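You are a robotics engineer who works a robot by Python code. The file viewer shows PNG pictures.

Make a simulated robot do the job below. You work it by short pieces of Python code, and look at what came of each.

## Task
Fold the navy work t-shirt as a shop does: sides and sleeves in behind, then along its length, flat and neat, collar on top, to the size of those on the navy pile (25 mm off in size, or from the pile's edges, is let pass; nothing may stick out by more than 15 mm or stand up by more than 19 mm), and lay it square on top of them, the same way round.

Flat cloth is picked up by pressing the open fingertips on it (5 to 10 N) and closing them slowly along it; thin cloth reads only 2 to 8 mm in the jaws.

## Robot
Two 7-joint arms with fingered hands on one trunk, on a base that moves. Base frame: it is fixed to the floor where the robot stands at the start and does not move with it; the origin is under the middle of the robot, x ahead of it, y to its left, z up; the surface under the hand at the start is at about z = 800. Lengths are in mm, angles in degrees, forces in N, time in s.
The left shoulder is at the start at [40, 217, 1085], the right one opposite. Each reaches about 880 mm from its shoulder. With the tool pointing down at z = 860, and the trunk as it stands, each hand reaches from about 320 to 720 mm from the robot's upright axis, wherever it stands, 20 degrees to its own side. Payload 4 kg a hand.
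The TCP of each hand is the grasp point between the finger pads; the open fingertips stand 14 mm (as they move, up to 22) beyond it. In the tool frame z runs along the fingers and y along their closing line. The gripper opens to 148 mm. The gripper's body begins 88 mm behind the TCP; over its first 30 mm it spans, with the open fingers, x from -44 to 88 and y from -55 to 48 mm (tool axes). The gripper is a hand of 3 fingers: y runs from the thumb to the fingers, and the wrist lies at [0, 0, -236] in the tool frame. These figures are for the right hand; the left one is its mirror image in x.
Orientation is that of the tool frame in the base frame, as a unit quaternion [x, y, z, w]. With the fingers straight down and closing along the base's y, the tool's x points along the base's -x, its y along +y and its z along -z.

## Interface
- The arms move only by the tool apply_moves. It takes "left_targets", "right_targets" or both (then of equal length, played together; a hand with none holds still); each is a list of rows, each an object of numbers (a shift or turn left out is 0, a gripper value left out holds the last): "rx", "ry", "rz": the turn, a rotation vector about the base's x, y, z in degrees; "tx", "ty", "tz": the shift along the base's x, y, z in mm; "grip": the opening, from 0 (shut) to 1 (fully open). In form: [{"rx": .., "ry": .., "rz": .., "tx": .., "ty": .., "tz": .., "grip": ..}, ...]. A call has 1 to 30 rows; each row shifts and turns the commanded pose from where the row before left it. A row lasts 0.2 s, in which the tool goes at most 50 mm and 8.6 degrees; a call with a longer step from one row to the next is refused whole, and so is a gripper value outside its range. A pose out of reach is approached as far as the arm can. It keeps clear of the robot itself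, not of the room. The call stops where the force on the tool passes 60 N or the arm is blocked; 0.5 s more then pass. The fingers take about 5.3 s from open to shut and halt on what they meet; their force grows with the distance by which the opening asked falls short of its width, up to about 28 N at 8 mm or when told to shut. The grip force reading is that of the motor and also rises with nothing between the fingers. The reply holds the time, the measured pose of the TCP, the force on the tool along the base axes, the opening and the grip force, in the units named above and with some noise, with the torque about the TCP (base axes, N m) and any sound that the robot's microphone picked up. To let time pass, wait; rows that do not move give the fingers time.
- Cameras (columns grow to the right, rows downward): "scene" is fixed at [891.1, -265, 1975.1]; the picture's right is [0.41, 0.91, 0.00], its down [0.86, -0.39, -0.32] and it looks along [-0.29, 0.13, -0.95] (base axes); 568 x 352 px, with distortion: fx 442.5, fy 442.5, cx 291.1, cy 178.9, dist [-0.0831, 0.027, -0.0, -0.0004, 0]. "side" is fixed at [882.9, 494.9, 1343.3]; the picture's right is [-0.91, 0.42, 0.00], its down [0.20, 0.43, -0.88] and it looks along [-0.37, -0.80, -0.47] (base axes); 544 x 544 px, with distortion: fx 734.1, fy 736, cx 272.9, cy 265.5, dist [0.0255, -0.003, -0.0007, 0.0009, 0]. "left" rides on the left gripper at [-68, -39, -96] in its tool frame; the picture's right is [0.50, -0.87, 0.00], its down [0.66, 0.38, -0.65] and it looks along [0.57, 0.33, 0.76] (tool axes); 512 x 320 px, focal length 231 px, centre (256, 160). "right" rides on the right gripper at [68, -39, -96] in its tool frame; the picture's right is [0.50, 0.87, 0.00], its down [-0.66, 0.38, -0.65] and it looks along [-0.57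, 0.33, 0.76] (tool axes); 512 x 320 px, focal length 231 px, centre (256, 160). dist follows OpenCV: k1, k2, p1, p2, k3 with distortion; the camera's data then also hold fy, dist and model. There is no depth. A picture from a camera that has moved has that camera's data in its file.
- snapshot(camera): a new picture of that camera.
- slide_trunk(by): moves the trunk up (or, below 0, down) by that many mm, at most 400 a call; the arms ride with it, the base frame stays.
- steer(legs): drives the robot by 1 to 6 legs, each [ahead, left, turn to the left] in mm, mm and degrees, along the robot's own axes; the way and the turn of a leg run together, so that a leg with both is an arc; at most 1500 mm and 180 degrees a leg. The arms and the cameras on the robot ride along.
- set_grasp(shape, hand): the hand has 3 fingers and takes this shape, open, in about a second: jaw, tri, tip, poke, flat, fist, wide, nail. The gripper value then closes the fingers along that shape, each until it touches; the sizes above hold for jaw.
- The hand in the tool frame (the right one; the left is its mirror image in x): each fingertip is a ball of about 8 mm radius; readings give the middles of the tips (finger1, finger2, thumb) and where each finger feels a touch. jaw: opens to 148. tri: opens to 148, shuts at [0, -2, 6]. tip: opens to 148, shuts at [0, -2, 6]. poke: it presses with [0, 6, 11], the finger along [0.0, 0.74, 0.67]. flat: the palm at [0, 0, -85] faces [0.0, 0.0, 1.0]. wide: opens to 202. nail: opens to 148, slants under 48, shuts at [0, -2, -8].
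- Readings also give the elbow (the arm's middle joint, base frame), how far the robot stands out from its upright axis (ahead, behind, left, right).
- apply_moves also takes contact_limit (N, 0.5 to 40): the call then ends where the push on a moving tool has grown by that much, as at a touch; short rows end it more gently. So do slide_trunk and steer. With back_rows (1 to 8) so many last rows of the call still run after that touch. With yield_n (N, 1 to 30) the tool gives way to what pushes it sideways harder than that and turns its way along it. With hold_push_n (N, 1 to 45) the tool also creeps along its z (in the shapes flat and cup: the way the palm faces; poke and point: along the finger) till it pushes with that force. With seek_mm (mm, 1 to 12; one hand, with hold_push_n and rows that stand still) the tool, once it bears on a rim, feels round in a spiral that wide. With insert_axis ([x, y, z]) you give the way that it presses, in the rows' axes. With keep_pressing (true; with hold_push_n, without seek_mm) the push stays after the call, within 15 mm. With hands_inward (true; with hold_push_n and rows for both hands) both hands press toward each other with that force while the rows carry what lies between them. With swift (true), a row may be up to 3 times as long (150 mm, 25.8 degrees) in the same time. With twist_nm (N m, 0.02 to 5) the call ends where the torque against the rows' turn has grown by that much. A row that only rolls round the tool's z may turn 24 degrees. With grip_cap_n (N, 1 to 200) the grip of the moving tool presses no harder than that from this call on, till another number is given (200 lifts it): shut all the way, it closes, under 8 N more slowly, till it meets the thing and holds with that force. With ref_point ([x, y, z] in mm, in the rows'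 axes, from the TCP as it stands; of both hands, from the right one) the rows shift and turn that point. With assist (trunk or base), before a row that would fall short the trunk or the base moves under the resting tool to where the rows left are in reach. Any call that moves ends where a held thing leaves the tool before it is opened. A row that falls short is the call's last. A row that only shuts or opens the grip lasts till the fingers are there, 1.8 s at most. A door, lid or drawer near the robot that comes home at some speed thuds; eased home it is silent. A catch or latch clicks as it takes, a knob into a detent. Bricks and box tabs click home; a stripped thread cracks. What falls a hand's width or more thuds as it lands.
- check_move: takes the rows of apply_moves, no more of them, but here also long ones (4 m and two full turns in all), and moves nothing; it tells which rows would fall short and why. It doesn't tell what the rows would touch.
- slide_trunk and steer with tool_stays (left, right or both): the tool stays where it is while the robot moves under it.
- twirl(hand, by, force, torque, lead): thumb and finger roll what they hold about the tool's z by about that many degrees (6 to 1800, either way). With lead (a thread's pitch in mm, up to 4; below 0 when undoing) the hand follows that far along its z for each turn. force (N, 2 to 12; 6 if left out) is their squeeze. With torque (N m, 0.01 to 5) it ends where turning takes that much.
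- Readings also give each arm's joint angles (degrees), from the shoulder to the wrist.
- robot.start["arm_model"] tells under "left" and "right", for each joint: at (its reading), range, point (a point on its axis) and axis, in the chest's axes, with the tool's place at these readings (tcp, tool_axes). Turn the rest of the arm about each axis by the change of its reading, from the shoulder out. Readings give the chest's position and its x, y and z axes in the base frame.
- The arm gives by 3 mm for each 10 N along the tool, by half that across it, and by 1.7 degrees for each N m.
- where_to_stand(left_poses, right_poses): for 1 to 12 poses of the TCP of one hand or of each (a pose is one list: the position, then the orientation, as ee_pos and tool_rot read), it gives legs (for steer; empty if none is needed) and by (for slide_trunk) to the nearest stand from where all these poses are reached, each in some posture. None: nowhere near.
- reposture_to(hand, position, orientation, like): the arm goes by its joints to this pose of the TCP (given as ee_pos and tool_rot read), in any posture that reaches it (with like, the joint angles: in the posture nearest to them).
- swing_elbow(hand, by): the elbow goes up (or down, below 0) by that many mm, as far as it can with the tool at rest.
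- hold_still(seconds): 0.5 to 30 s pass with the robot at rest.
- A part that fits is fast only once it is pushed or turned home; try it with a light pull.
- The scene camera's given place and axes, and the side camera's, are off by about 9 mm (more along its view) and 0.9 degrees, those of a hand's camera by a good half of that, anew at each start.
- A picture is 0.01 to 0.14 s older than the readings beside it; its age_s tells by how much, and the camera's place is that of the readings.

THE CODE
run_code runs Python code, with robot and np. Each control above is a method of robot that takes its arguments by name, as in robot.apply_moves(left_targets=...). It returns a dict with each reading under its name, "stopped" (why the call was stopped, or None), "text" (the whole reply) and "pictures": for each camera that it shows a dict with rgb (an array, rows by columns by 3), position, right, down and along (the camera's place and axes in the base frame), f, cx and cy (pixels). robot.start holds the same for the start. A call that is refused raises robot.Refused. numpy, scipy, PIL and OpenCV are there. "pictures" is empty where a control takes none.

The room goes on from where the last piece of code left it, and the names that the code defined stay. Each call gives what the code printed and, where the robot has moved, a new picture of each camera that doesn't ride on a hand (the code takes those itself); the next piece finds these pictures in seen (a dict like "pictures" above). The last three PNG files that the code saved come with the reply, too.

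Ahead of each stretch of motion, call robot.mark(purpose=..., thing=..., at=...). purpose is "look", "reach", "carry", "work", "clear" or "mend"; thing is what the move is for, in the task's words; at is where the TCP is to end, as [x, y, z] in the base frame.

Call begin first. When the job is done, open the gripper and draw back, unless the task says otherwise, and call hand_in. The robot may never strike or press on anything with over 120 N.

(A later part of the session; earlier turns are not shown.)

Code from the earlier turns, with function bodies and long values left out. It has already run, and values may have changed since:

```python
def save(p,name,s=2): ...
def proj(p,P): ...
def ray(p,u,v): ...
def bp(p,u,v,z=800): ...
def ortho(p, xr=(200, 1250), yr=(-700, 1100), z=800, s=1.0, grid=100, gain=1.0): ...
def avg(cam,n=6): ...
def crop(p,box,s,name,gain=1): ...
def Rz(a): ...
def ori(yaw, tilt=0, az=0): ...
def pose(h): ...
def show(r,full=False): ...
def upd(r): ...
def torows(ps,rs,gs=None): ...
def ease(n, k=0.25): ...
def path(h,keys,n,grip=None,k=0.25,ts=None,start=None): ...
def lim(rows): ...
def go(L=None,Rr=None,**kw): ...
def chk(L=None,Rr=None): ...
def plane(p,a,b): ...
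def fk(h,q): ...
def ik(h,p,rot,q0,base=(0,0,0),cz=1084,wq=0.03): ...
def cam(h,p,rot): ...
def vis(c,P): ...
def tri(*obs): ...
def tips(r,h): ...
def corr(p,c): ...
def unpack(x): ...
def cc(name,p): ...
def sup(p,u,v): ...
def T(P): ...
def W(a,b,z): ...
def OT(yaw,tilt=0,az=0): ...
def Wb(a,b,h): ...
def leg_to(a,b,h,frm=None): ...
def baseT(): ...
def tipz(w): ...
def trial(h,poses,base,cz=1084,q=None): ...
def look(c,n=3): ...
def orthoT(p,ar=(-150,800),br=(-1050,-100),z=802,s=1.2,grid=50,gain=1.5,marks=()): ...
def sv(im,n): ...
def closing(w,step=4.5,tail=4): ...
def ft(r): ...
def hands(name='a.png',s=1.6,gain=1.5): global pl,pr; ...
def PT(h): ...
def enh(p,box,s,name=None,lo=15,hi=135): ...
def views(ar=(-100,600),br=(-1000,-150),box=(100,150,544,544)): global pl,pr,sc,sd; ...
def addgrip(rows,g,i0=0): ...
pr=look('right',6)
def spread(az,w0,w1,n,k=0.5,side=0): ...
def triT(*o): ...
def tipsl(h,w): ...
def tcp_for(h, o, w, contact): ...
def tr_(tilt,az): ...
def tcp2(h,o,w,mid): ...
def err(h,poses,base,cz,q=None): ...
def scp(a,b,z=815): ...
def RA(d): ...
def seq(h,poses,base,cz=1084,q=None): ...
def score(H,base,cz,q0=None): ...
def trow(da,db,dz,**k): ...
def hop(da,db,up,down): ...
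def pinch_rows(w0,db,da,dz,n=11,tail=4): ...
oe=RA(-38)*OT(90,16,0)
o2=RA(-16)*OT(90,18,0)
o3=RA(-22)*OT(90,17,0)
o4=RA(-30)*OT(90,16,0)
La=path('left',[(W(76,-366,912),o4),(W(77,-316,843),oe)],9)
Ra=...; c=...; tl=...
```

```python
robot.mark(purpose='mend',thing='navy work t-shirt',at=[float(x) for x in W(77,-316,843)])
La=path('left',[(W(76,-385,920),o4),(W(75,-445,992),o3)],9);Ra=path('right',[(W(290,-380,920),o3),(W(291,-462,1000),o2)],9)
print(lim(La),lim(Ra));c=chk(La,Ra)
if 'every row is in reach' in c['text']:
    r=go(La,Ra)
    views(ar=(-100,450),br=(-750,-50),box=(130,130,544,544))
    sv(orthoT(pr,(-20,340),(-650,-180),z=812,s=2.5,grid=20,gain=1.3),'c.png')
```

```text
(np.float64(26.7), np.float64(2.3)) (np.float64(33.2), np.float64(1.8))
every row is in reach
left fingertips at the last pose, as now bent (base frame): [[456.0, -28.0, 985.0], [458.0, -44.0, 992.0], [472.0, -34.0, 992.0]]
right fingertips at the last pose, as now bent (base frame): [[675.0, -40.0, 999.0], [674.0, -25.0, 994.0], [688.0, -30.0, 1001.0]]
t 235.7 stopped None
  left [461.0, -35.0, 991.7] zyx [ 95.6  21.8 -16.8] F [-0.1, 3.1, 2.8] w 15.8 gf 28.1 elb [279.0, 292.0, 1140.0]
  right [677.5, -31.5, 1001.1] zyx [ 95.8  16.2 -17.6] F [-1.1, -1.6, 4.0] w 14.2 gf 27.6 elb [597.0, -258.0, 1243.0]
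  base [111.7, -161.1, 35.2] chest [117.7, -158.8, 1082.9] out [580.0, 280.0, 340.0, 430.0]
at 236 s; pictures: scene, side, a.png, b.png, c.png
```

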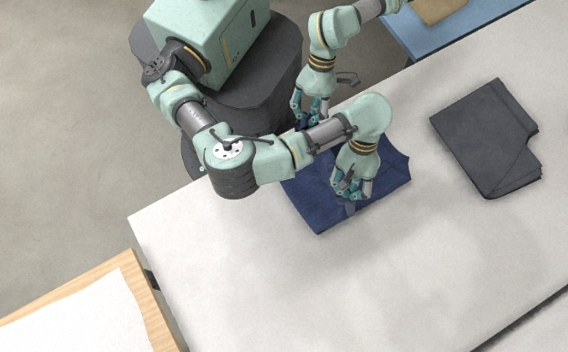

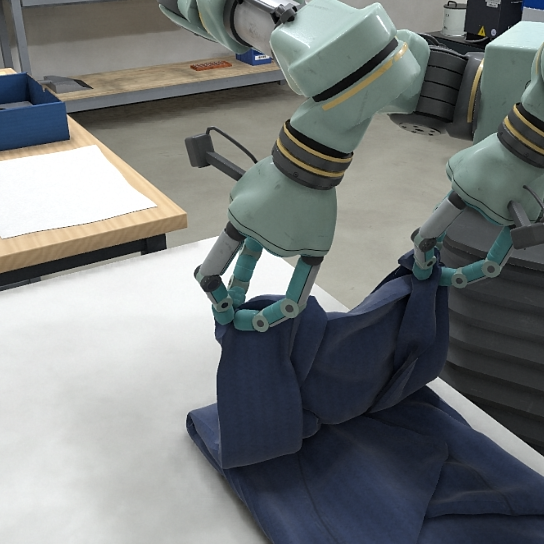

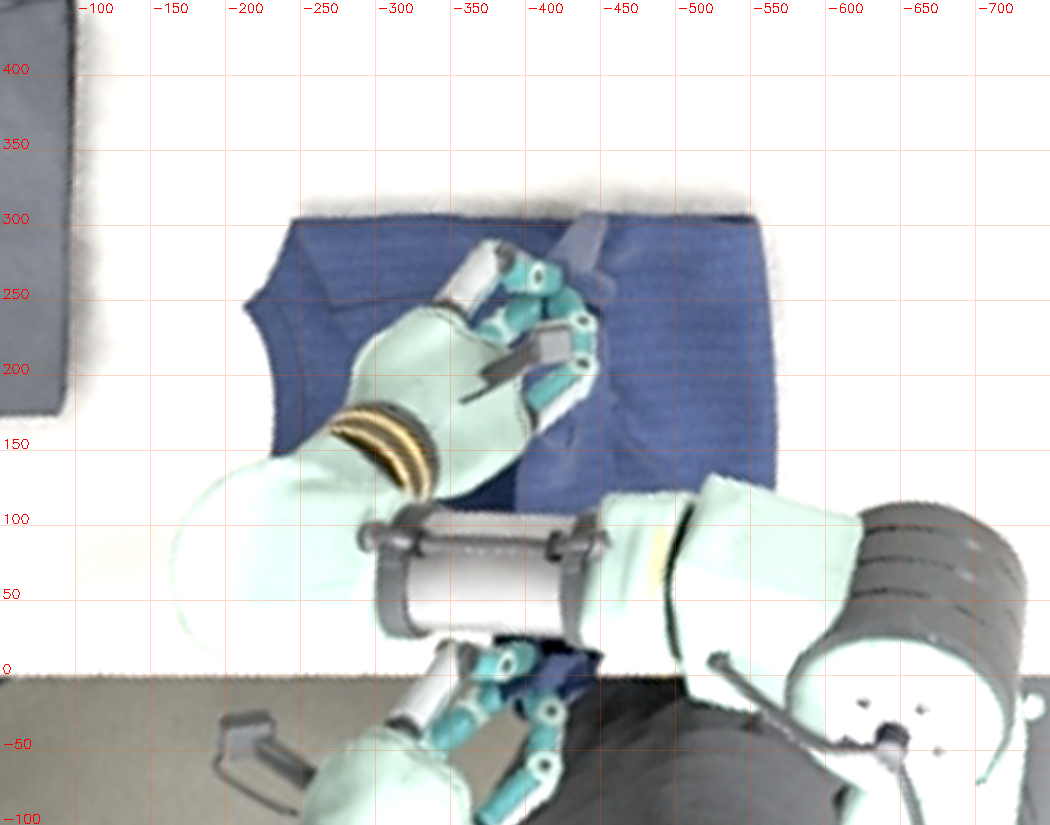

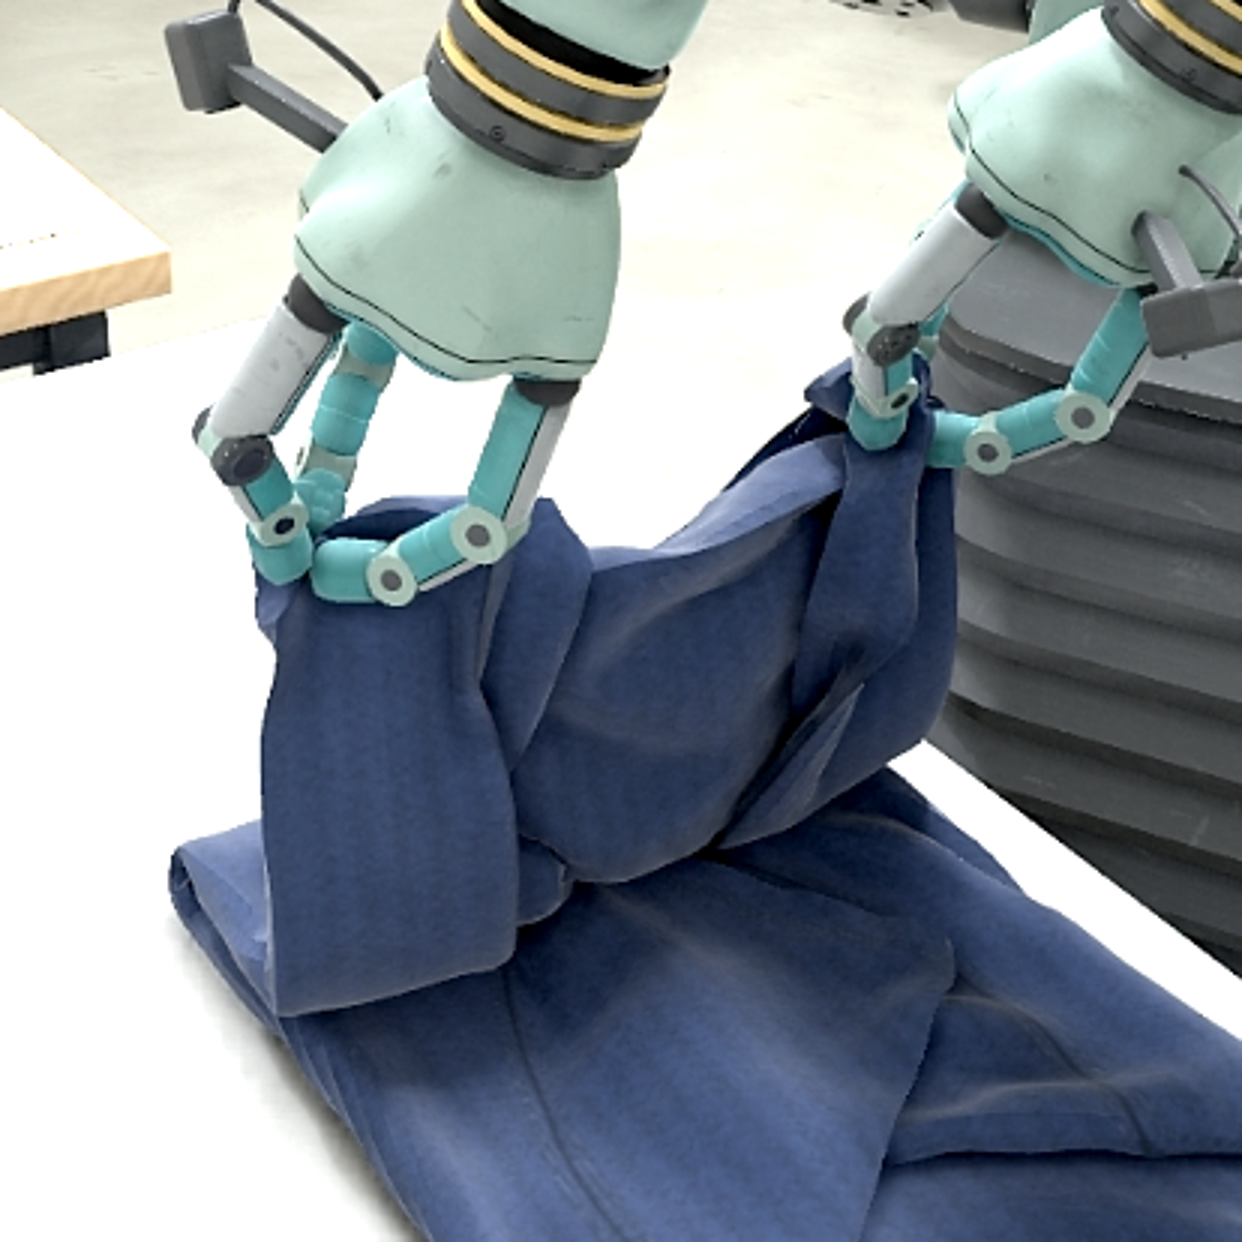

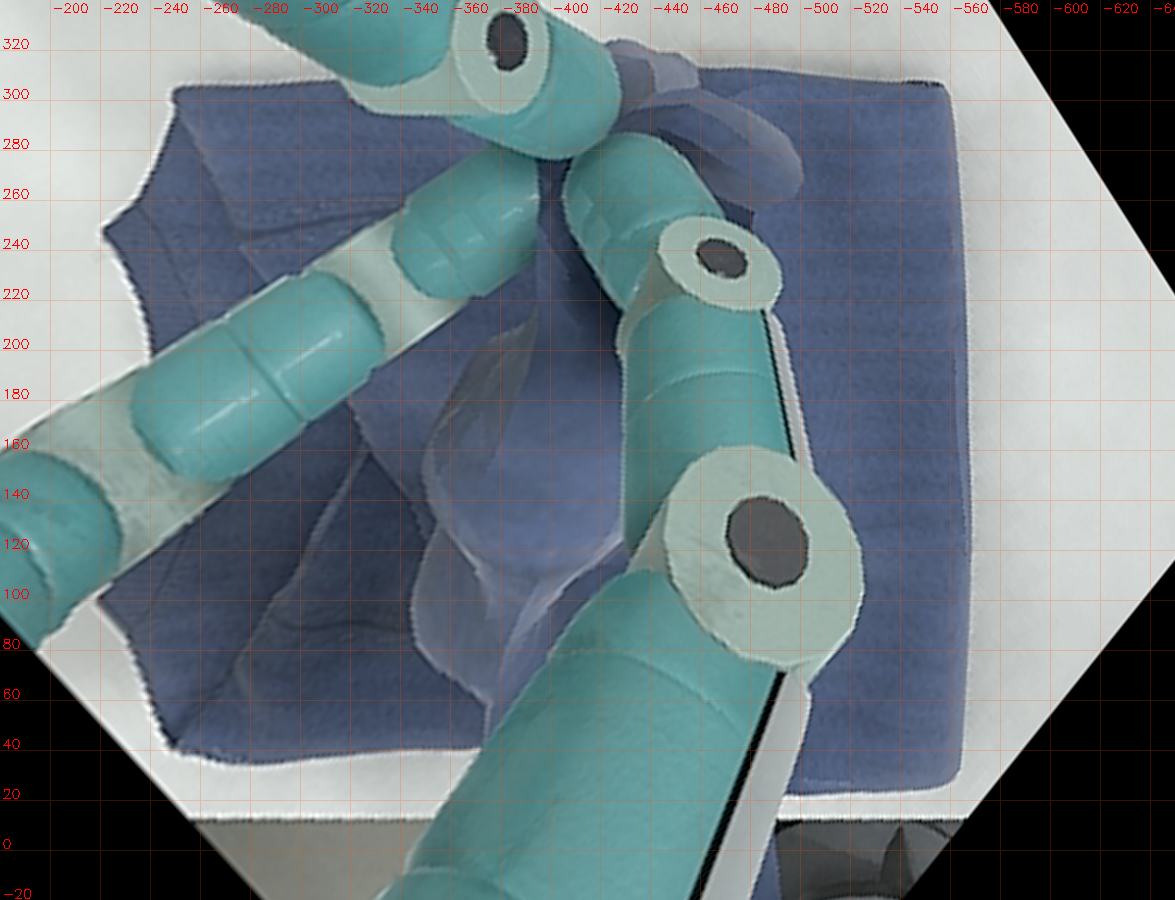

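```python
La=path('left',[(W(75,-415,982),o3),(W(76,-357,916),o4),(W(76,-305,843),oe)],12)
Ra=path('right',[(W(291,-425,985),o2),(W(290,-360,922),o3),(W(289,-301,841),RA(-28)*OT(90,17,0))],12)
print(lim(La),lim(Ra));c=chk(La,Ra)
if 'every row is in reach' in c['text']:
    r=go(La,Ra)
    views(ar=(-100,450),br=(-750,-50),box=(130,230,544,544))
```

```text
(np.float64(22.4), np.float64(1.9)) (np.float64(24.0), np.float64(1.6))
every row is in reach
left fingertips at the last pose, as now bent (base frame): [[444.0, 109.0, 834.0], [446.0, 97.0, 846.0], [460.0, 106.0, 843.0]]
right fingertips at the last pose, as now bent (base frame): [[658.0, 120.0, 840.0], [656.0, 135.0, 833.0], [670.0, 131.0, 840.0]]
t 239.4 stopped None
  left [447.7, 105.6, 843.1] zyx [ 95.9  37.8 -16. ] F [-0.3, 3.9, 3.0] w 15.8 gf 27.6 elb [128.0, 375.0, 988.0]
  right [659.9, 130.1, 840.0] zyx [ 95.4  27.5 -17.1] F [-1.1, -1.2, 4.3] w 14.2 gf 28.1 elb [514.0, -41.0, 1108.0]
  base [111.7, -161.1, 35.2] chest [116.8, -157.1, 1082.9] out [670.0, 280.0, 500.0, 280.0]
at 239 s; pictures: scene, side, a.png, b.png, c.png
```

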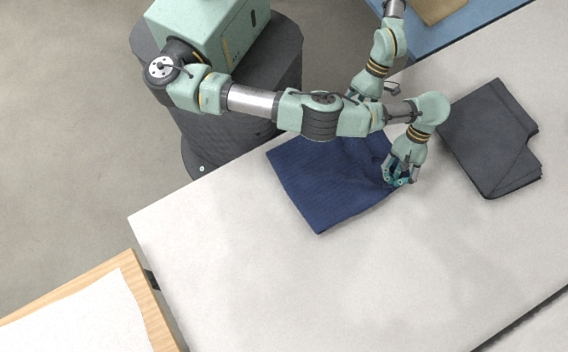

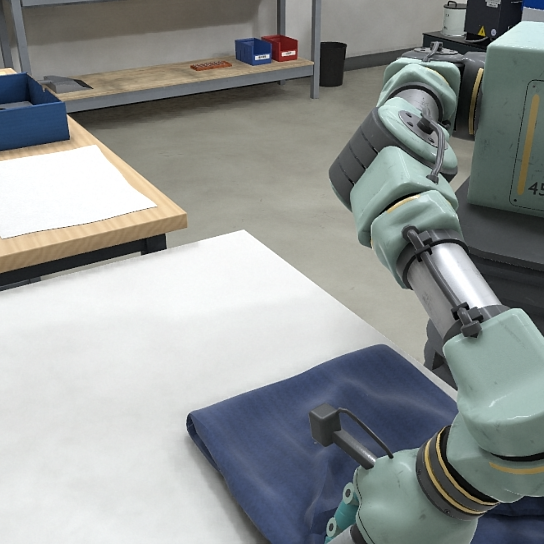

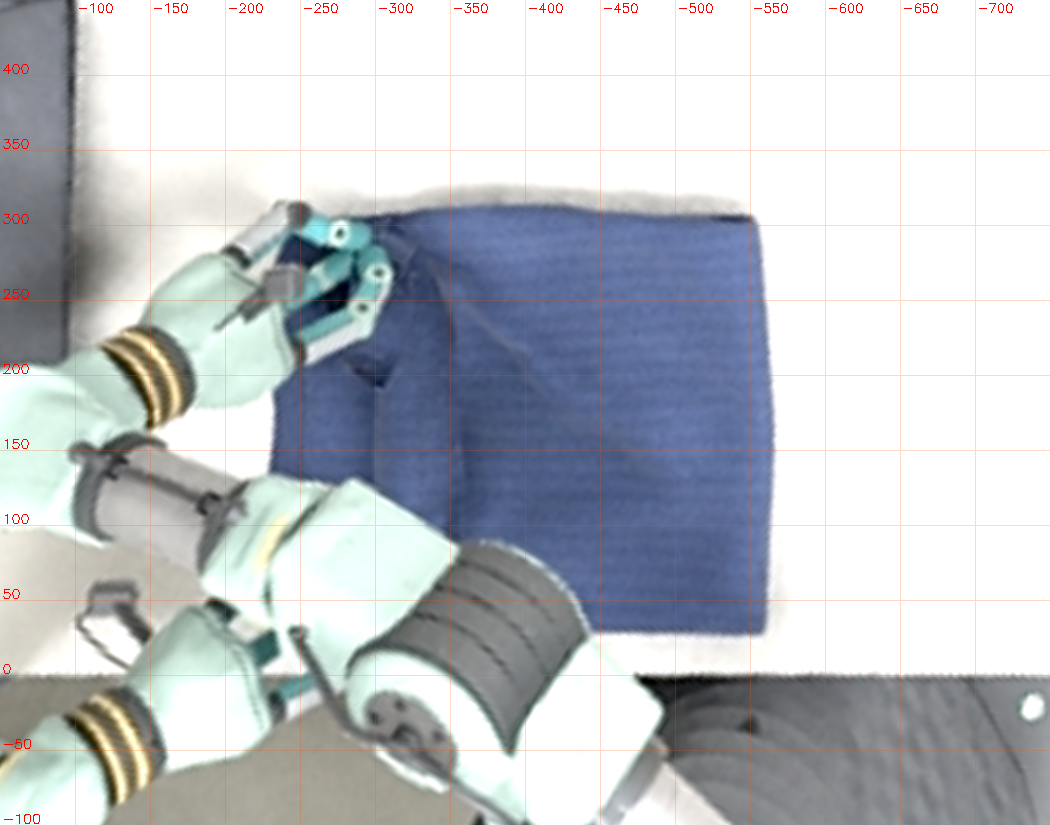

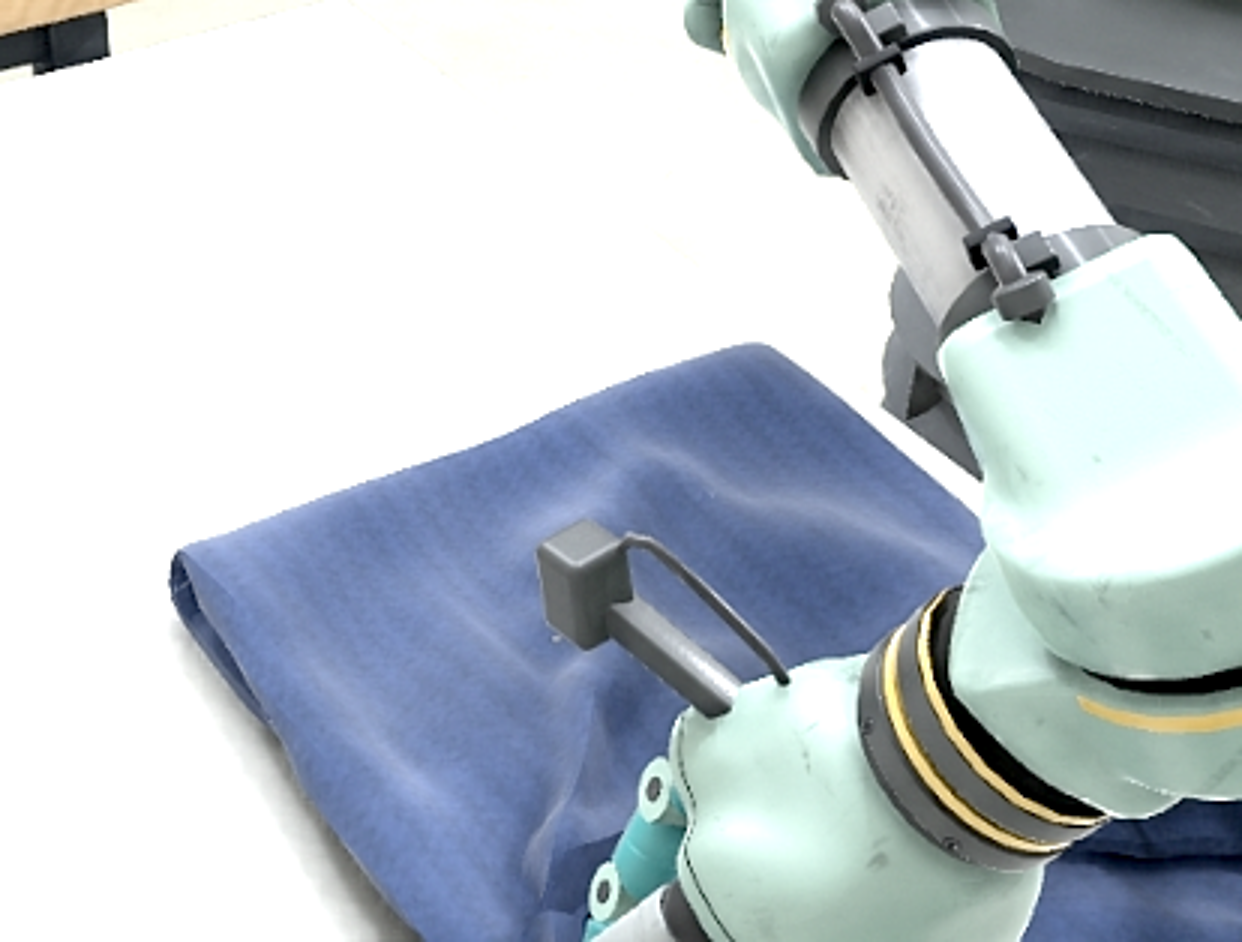

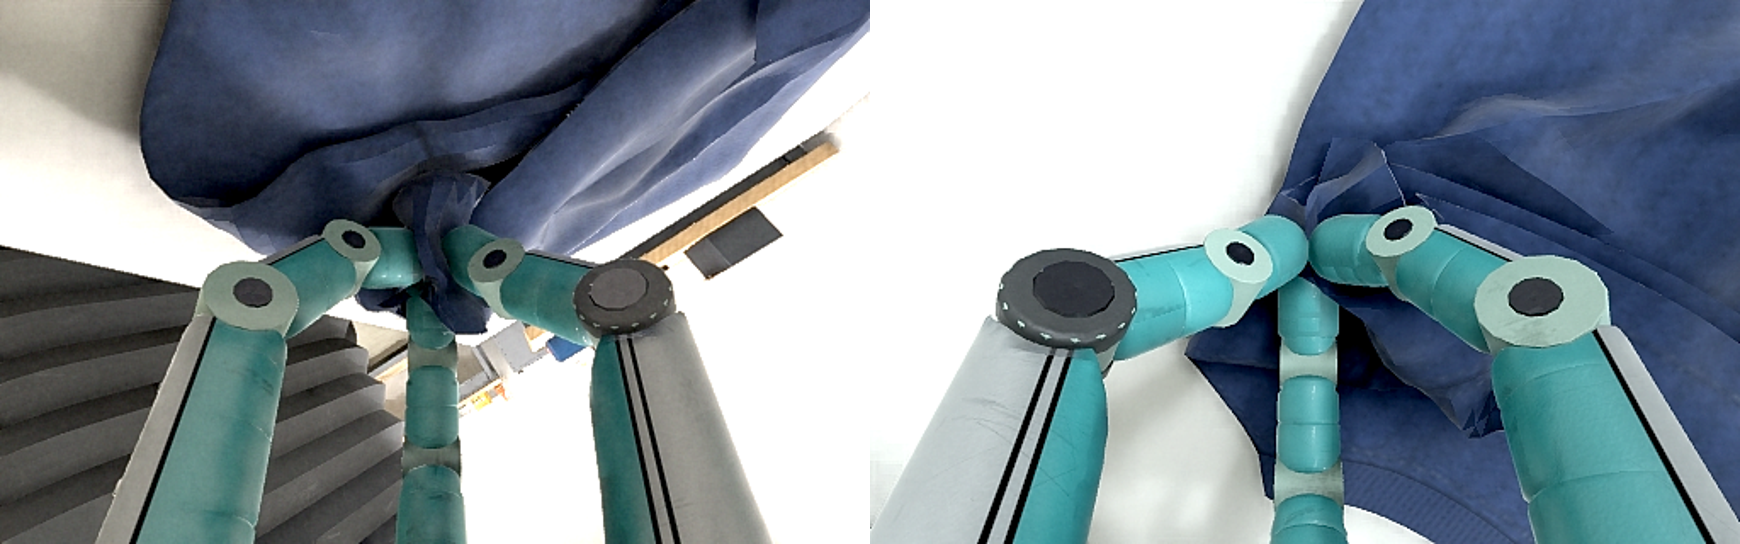

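```python
oSt=OT(0,32,-90); oPin=OT(100,22,100)
stL=[(tuple(T(tcp2('left',oSt,148,W(170,b,z)))),oSt) for b,z in ((-378,860),(-378,812),(-235,812))]
print(np.round(stL[0][0]),np.round(stL[2][0]))
b0=tuple(baseT())
for x in seq('left',[((76,-270,900),RA(-30)*OT(70,12,0))]+stL,b0)[0]: print(x)
for x in seq('right',[((270,-350,900),OT(95,15,0)),((170,-520,860),oPin),((170,-520,820),oPin)],b0)[0]: print(x)
```

```text
[ 170. -410.  895.] [ 170. -267.  847.]
(0, [82, 39, -77, 111, -102, 84, -2], [-200, 1, 1053])
(0, [86, 9, -83, 82, -97, 89, -76], [-55, -122, 1066])
(0, [82, 9, -84, 81, -99, 86, -77], [-58, -123, 1037])
(0, [84, 20, -86, 71, -94, 95, -100], [-100, -70, 1050])
(0, [100, 22, -98, 90, -129, 106, 59], [210, -629, 1144])
(0, [87, 64, -89, 128, -112, 81, 61], [175, -886, 1079])
(0, [82, 64, -91, 128, -116, 76, 62], [175, -885, 1061])
at 239 s; pictures: none, as the robot has not moved
```

```python
robot.mark(purpose='clear',thing='navy work t-shirt',at=[float(x) for x in W(80,-270,900)])
La=[];Ra=[]
for w in (22,27,32,37,42,46):
    La.append(trow(0,0.5,0.9,grip=w/148));Ra.append(trow(-0.8,0.8,0.7,grip=w/148))
pL=PT('left')+[0,3,5.4];pRr=PT('right')+[-4.8,4.8,4.2]
oL0=pose('left')[1];oR0=pose('right')[1]
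La+=path('left',[(W(pL[0],pL[1]+28,pL[2]+14),None),(W(95,-275,915),RA(-32)*OT(65,10,0)),(W(150,-370,925),OT(15,32,-85))],14,start=(W(*pL),oL0))
Ra+=path('right',[(W(pRr[0],pRr[1]+22,pRr[2]+20),RA(-22)*OT(90,17,0)),(W(275,-320,915),OT(92,15,10)),(W(185,-505,885),oPin)],14,start=(W(*pRr),oR0))
for i,x in enumerate(La):
    if i>=10:x['grip']=1.0
for i,x in enumerate(Ra):
    if i>=11:x['grip']=16/148
print(lim(La),lim(Ra));c=chk(La,Ra)
if 'every row is in reach' in c['text']:
    r=go(La,Ra)
    views(ar=(-100,450),br=(-750,-50),box=(130,230,544,544))
```

```text
(np.float64(20.2), np.float64(7.4)) (np.float64(36.3), np.float64(6.3))
every row is in reach
left fingertips at the last pose, as now bent (base frame): [[536.0, 52.0, 919.0], [520.0, 46.0, 922.0], [533.0, 36.0, 928.0]]
right fingertips at the last pose, as now bent (base frame): [[574.0, -91.0, 880.0], [570.0, -77.0, 885.0], [585.0, -80.0, 883.0]]
t 244.9 stopped None
  left [529.0, 46.3, 925.0] zyx [ 19.    5.7 -31.9] F [-3.2, 0.3, -0.4] w 146.5 gf 0.1 elb [266.0, 311.0, 1083.0]
  right [576.0, -84.5, 885.6] zyx [105.4 -21.9   0. ] F [-1.7, -1.9, 2.7] w 17.2 gf 0.0 elb [612.0, -449.0, 1079.0]
  base [111.7, -161.1, 35.2] chest [117.9, -159.5, 1083.6] out [570.0, 280.0, 360.0, 590.0]
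at 245 s; pictures: scene, side, a.png, b.png, c.png
```

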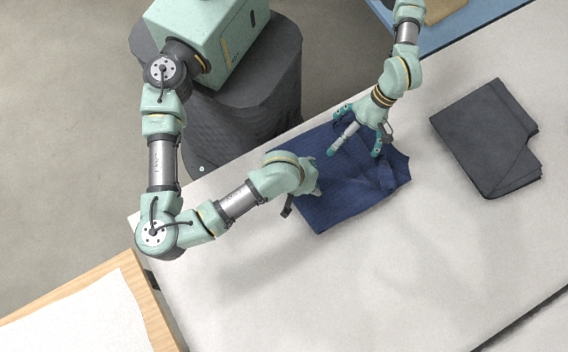

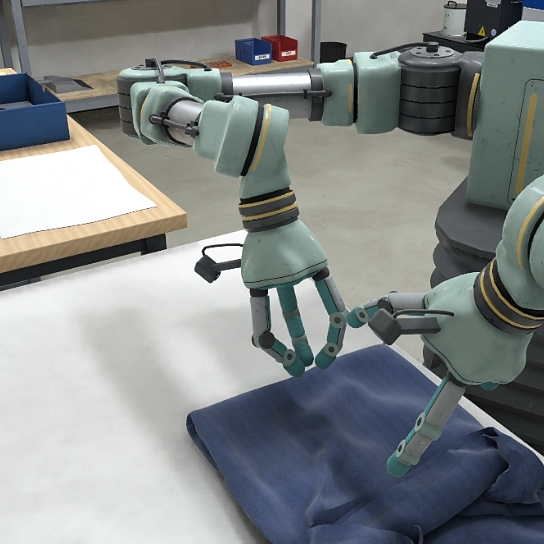

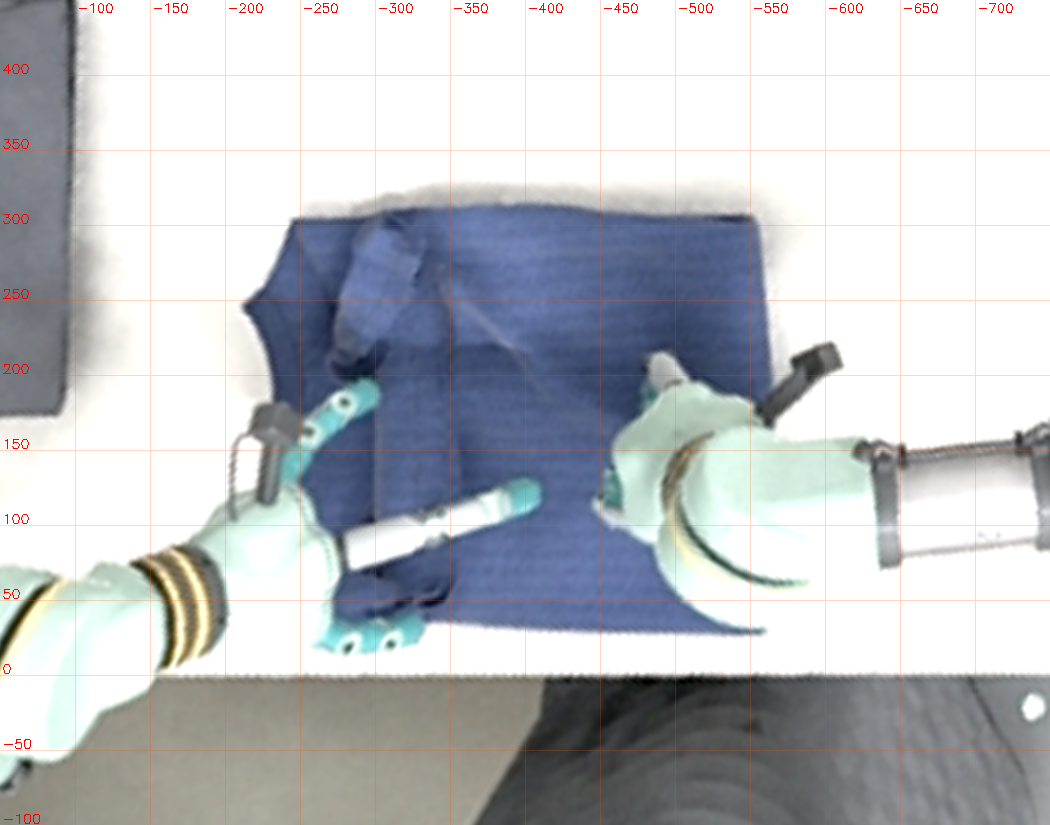

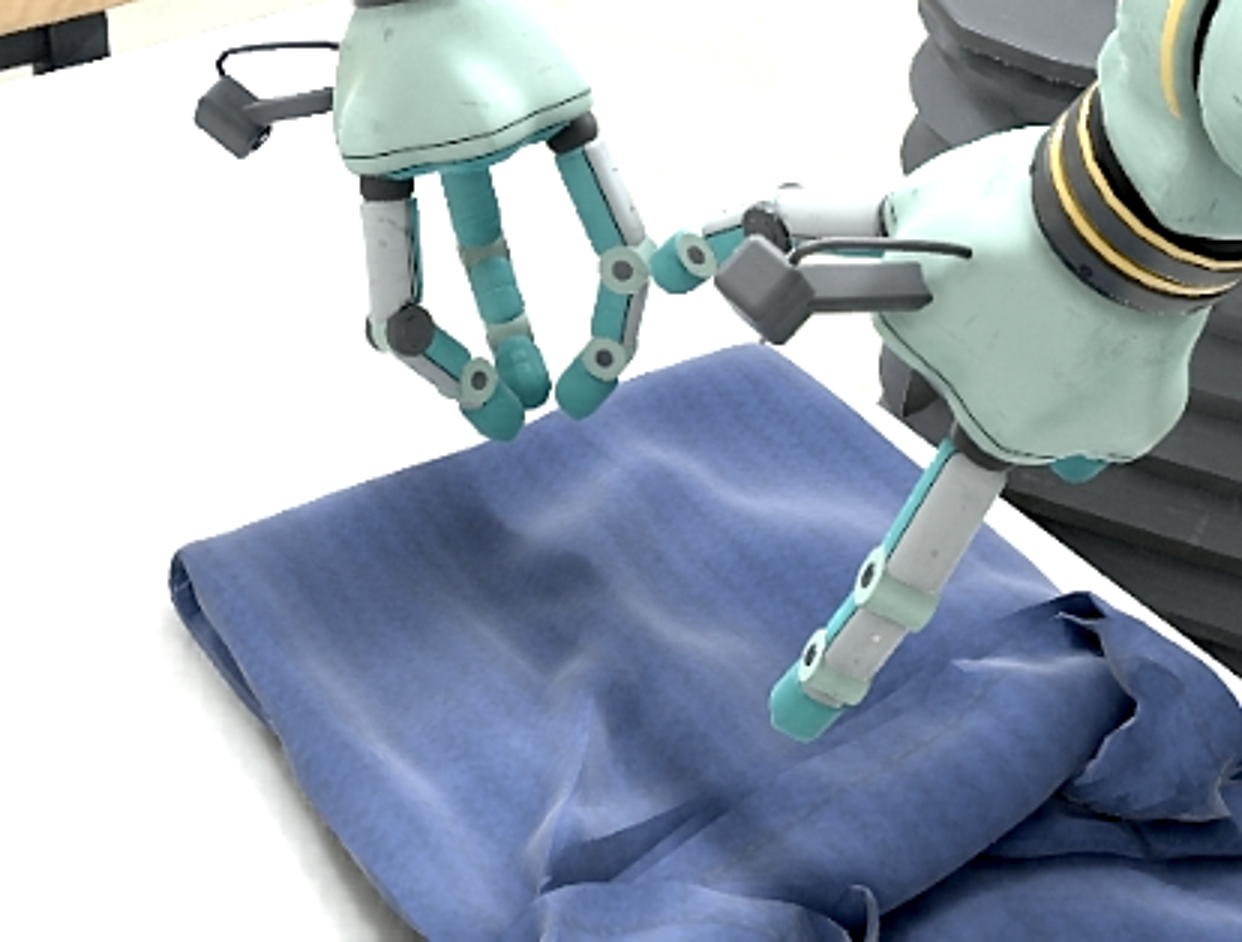

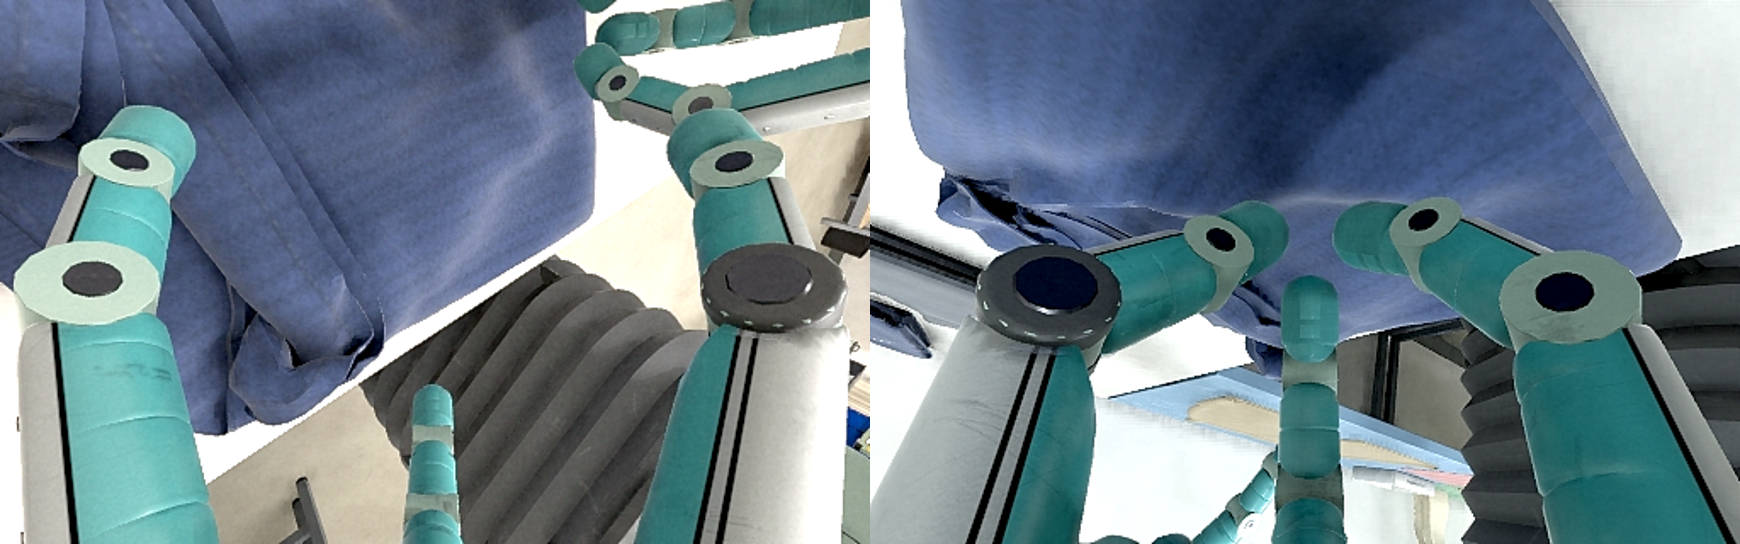

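```python
robot.mark(purpose='work',thing='navy work t-shirt',at=[float(x) for x in tcp2('left',oSt,148,W(170,-235,812))])
s0=tcp2('left',oSt,148,W(170,-380,850));s1=tcp2('left',oSt,148,W(170,-380,812))
La=path('left',[(s0,oSt),(s1,oSt)],9);Ra=path('right',[(W(170,-530,850),oPin),(W(170,-530,818),oPin)],9)
La.append(trow(0,0,0));Ra.append(trow(0,0,0))
print(lim(La),lim(Ra));c=chk(La,Ra)
if 'every row is in reach' in c['text']:
    r=go(La,Ra);print(np.round([T(x) for x in tips(r,'left')],1),np.round([T(x) for x in tips(r,'right')],1))
    views(ar=(-100,450),br=(-750,-50),box=(130,230,544,544))
```

```text
(np.float64(14.3), np.float64(3.0)) (np.float64(11.5), np.float64(0.0))
every row is in reach
left fingertips at the last pose, as now bent (base frame): [[620.0, 47.0, 821.0], [479.0, 33.0, 820.0], [559.0, -64.0, 885.0]]
right fingertips at the last pose, as now bent (base frame): [[559.0, -122.0, 807.0], [552.0, -98.0, 818.0], [578.0, -103.0, 812.0]]
t 247.5 stopped None
  left [552.4, 8.3, 847.5] zyx [  5.7  -0.2 -31.6] F [-3.8, -0.4, 0.4] w 146.8 gf 0.1 elb [297.0, 275.0, 1042.0]
  right [563.8, -110.5, 820.4] zyx [ 1.06e+02 -2.19e+01  1.00e-01] F [-2.3, -3.3, 7.1] w 16.8 gf 0.1 elb [599.0, -475.0, 1050.0]
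  base [111.7, -161.1, 35.2] chest [117.4, -160.3, 1083.6] out [570.0, 280.0, 310.0, 600.0]
[[ 241.  -379.7  821.3]
 [  99.  -380.   821.4]
 [ 169.7 -484.   885.5]] [[ 164.7 -540.5  811.1]
 [ 159.7 -517.2  821.5]
 [ 185.7 -526.   814.5]]
at 247 s; pictures: scene, side, a.png, b.png, c.png
```

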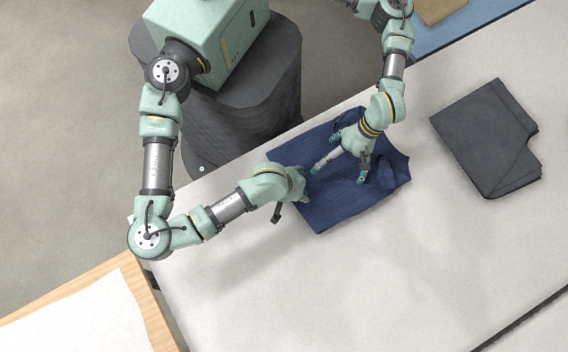

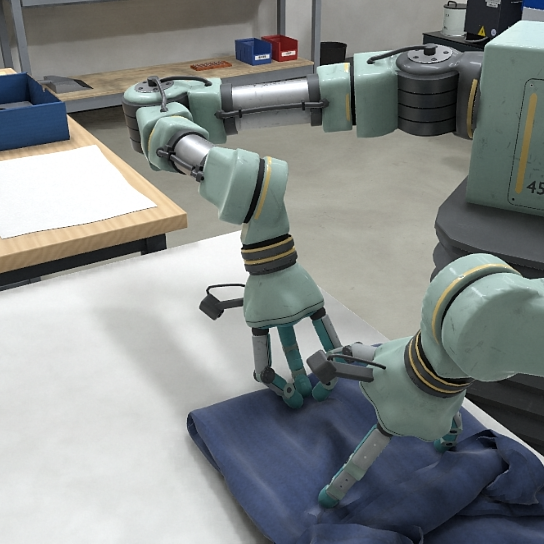

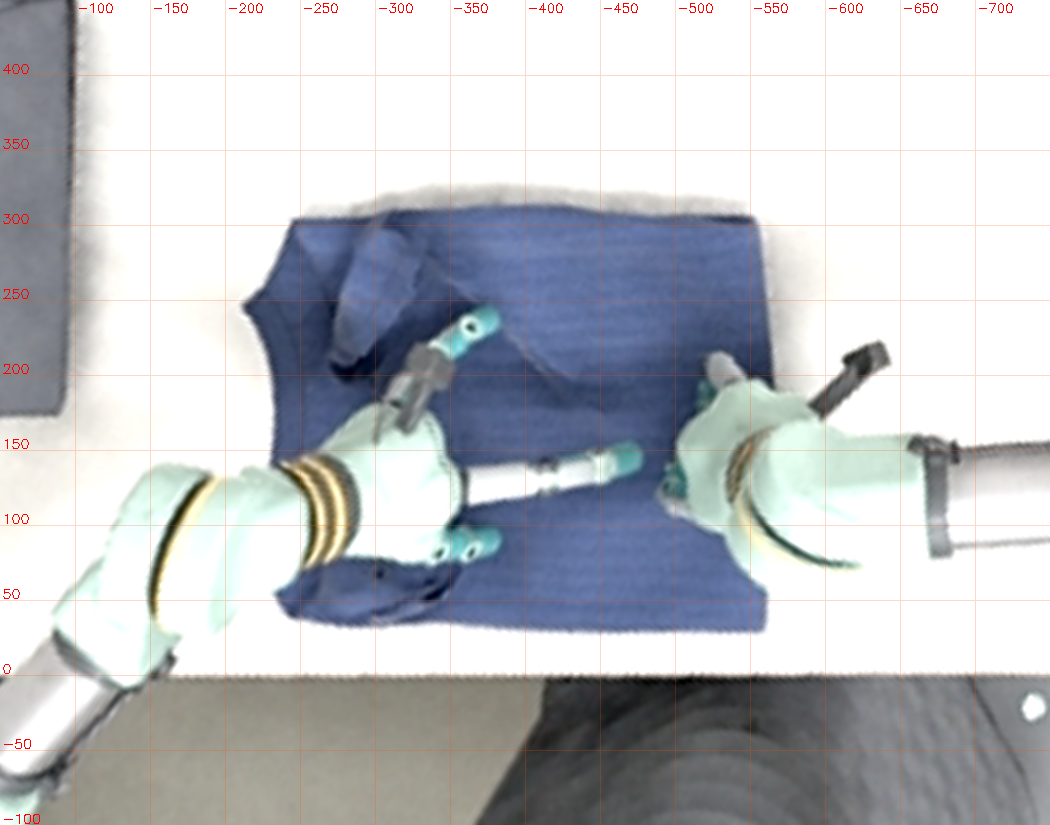

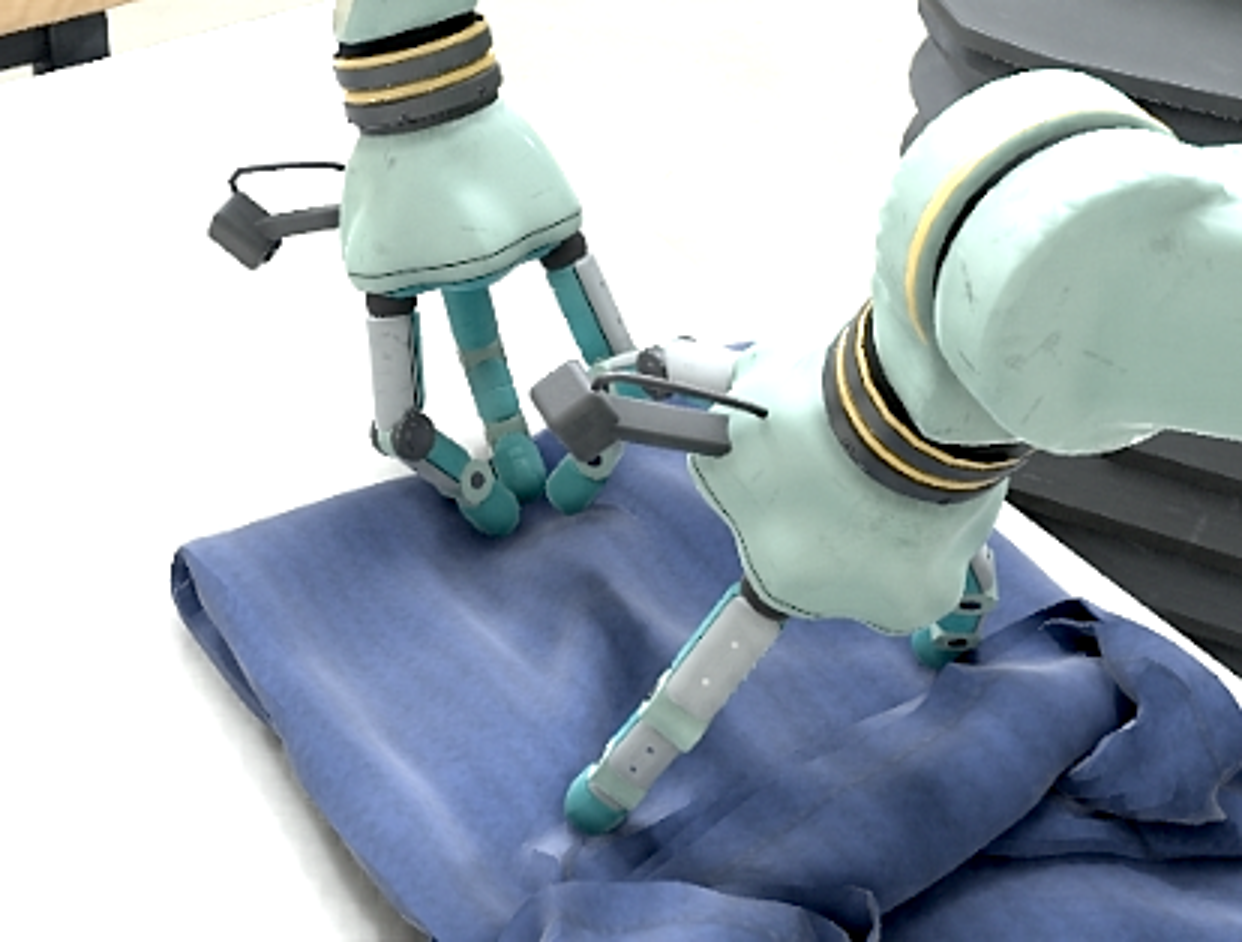

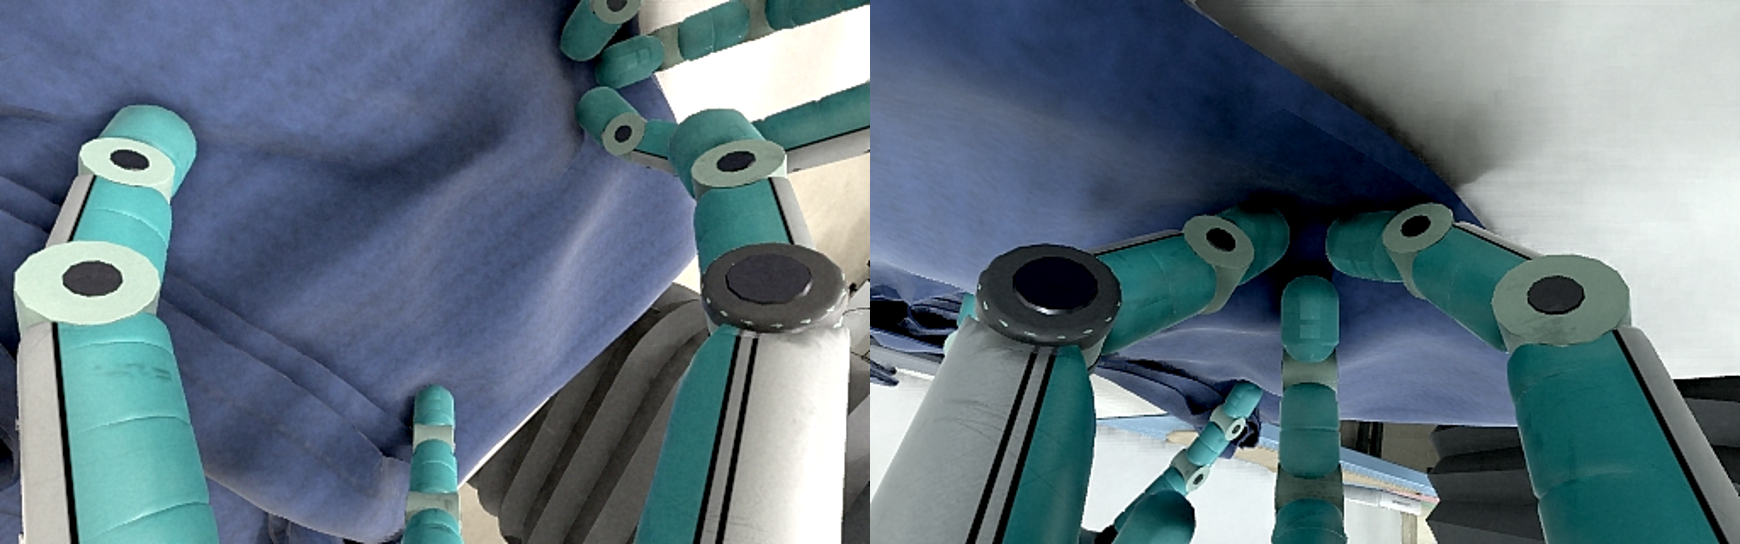

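```python
La=[trow(0,1,-2)]+[trow(0,s,0) for s in (4,8,11,12,12,12,12,12,10,6)]
Ra=[trow(0,0,-2)]+[trow(0,0,0)]*10
r=go(La,Ra);print(np.round([T(x) for x in tips(r,'left')],1))
views(ar=(-100,450),br=(-750,-50),box=(130,230,544,544))
```

```text
t 250.4 stopped None
  left [542.1, 108.5, 845.2] zyx [  5.4  -0.  -31.6] F [-4.0, -1.3, 0.7] w 146.8 gf 0.1 elb [260.0, 313.0, 1051.0]
  right [563.9, -109.0, 821.1] zyx [106.1 -22.   -0.2] F [-2.8, -1.0, 13.4] w 17.2 gf 0.1 elb [599.0, -475.0, 1050.0]
  base [111.7, -161.0, 35.2] chest [116.7, -159.7, 1083.6] out [620.0, 280.0, 370.0, 600.0]
[[ 241.5 -277.3  818.7]
 [  99.1 -275.8  818.5]
 [ 168.9 -383.3  883.2]]
at 251 s; pictures: scene, side, a.png, b.png, c.png
```

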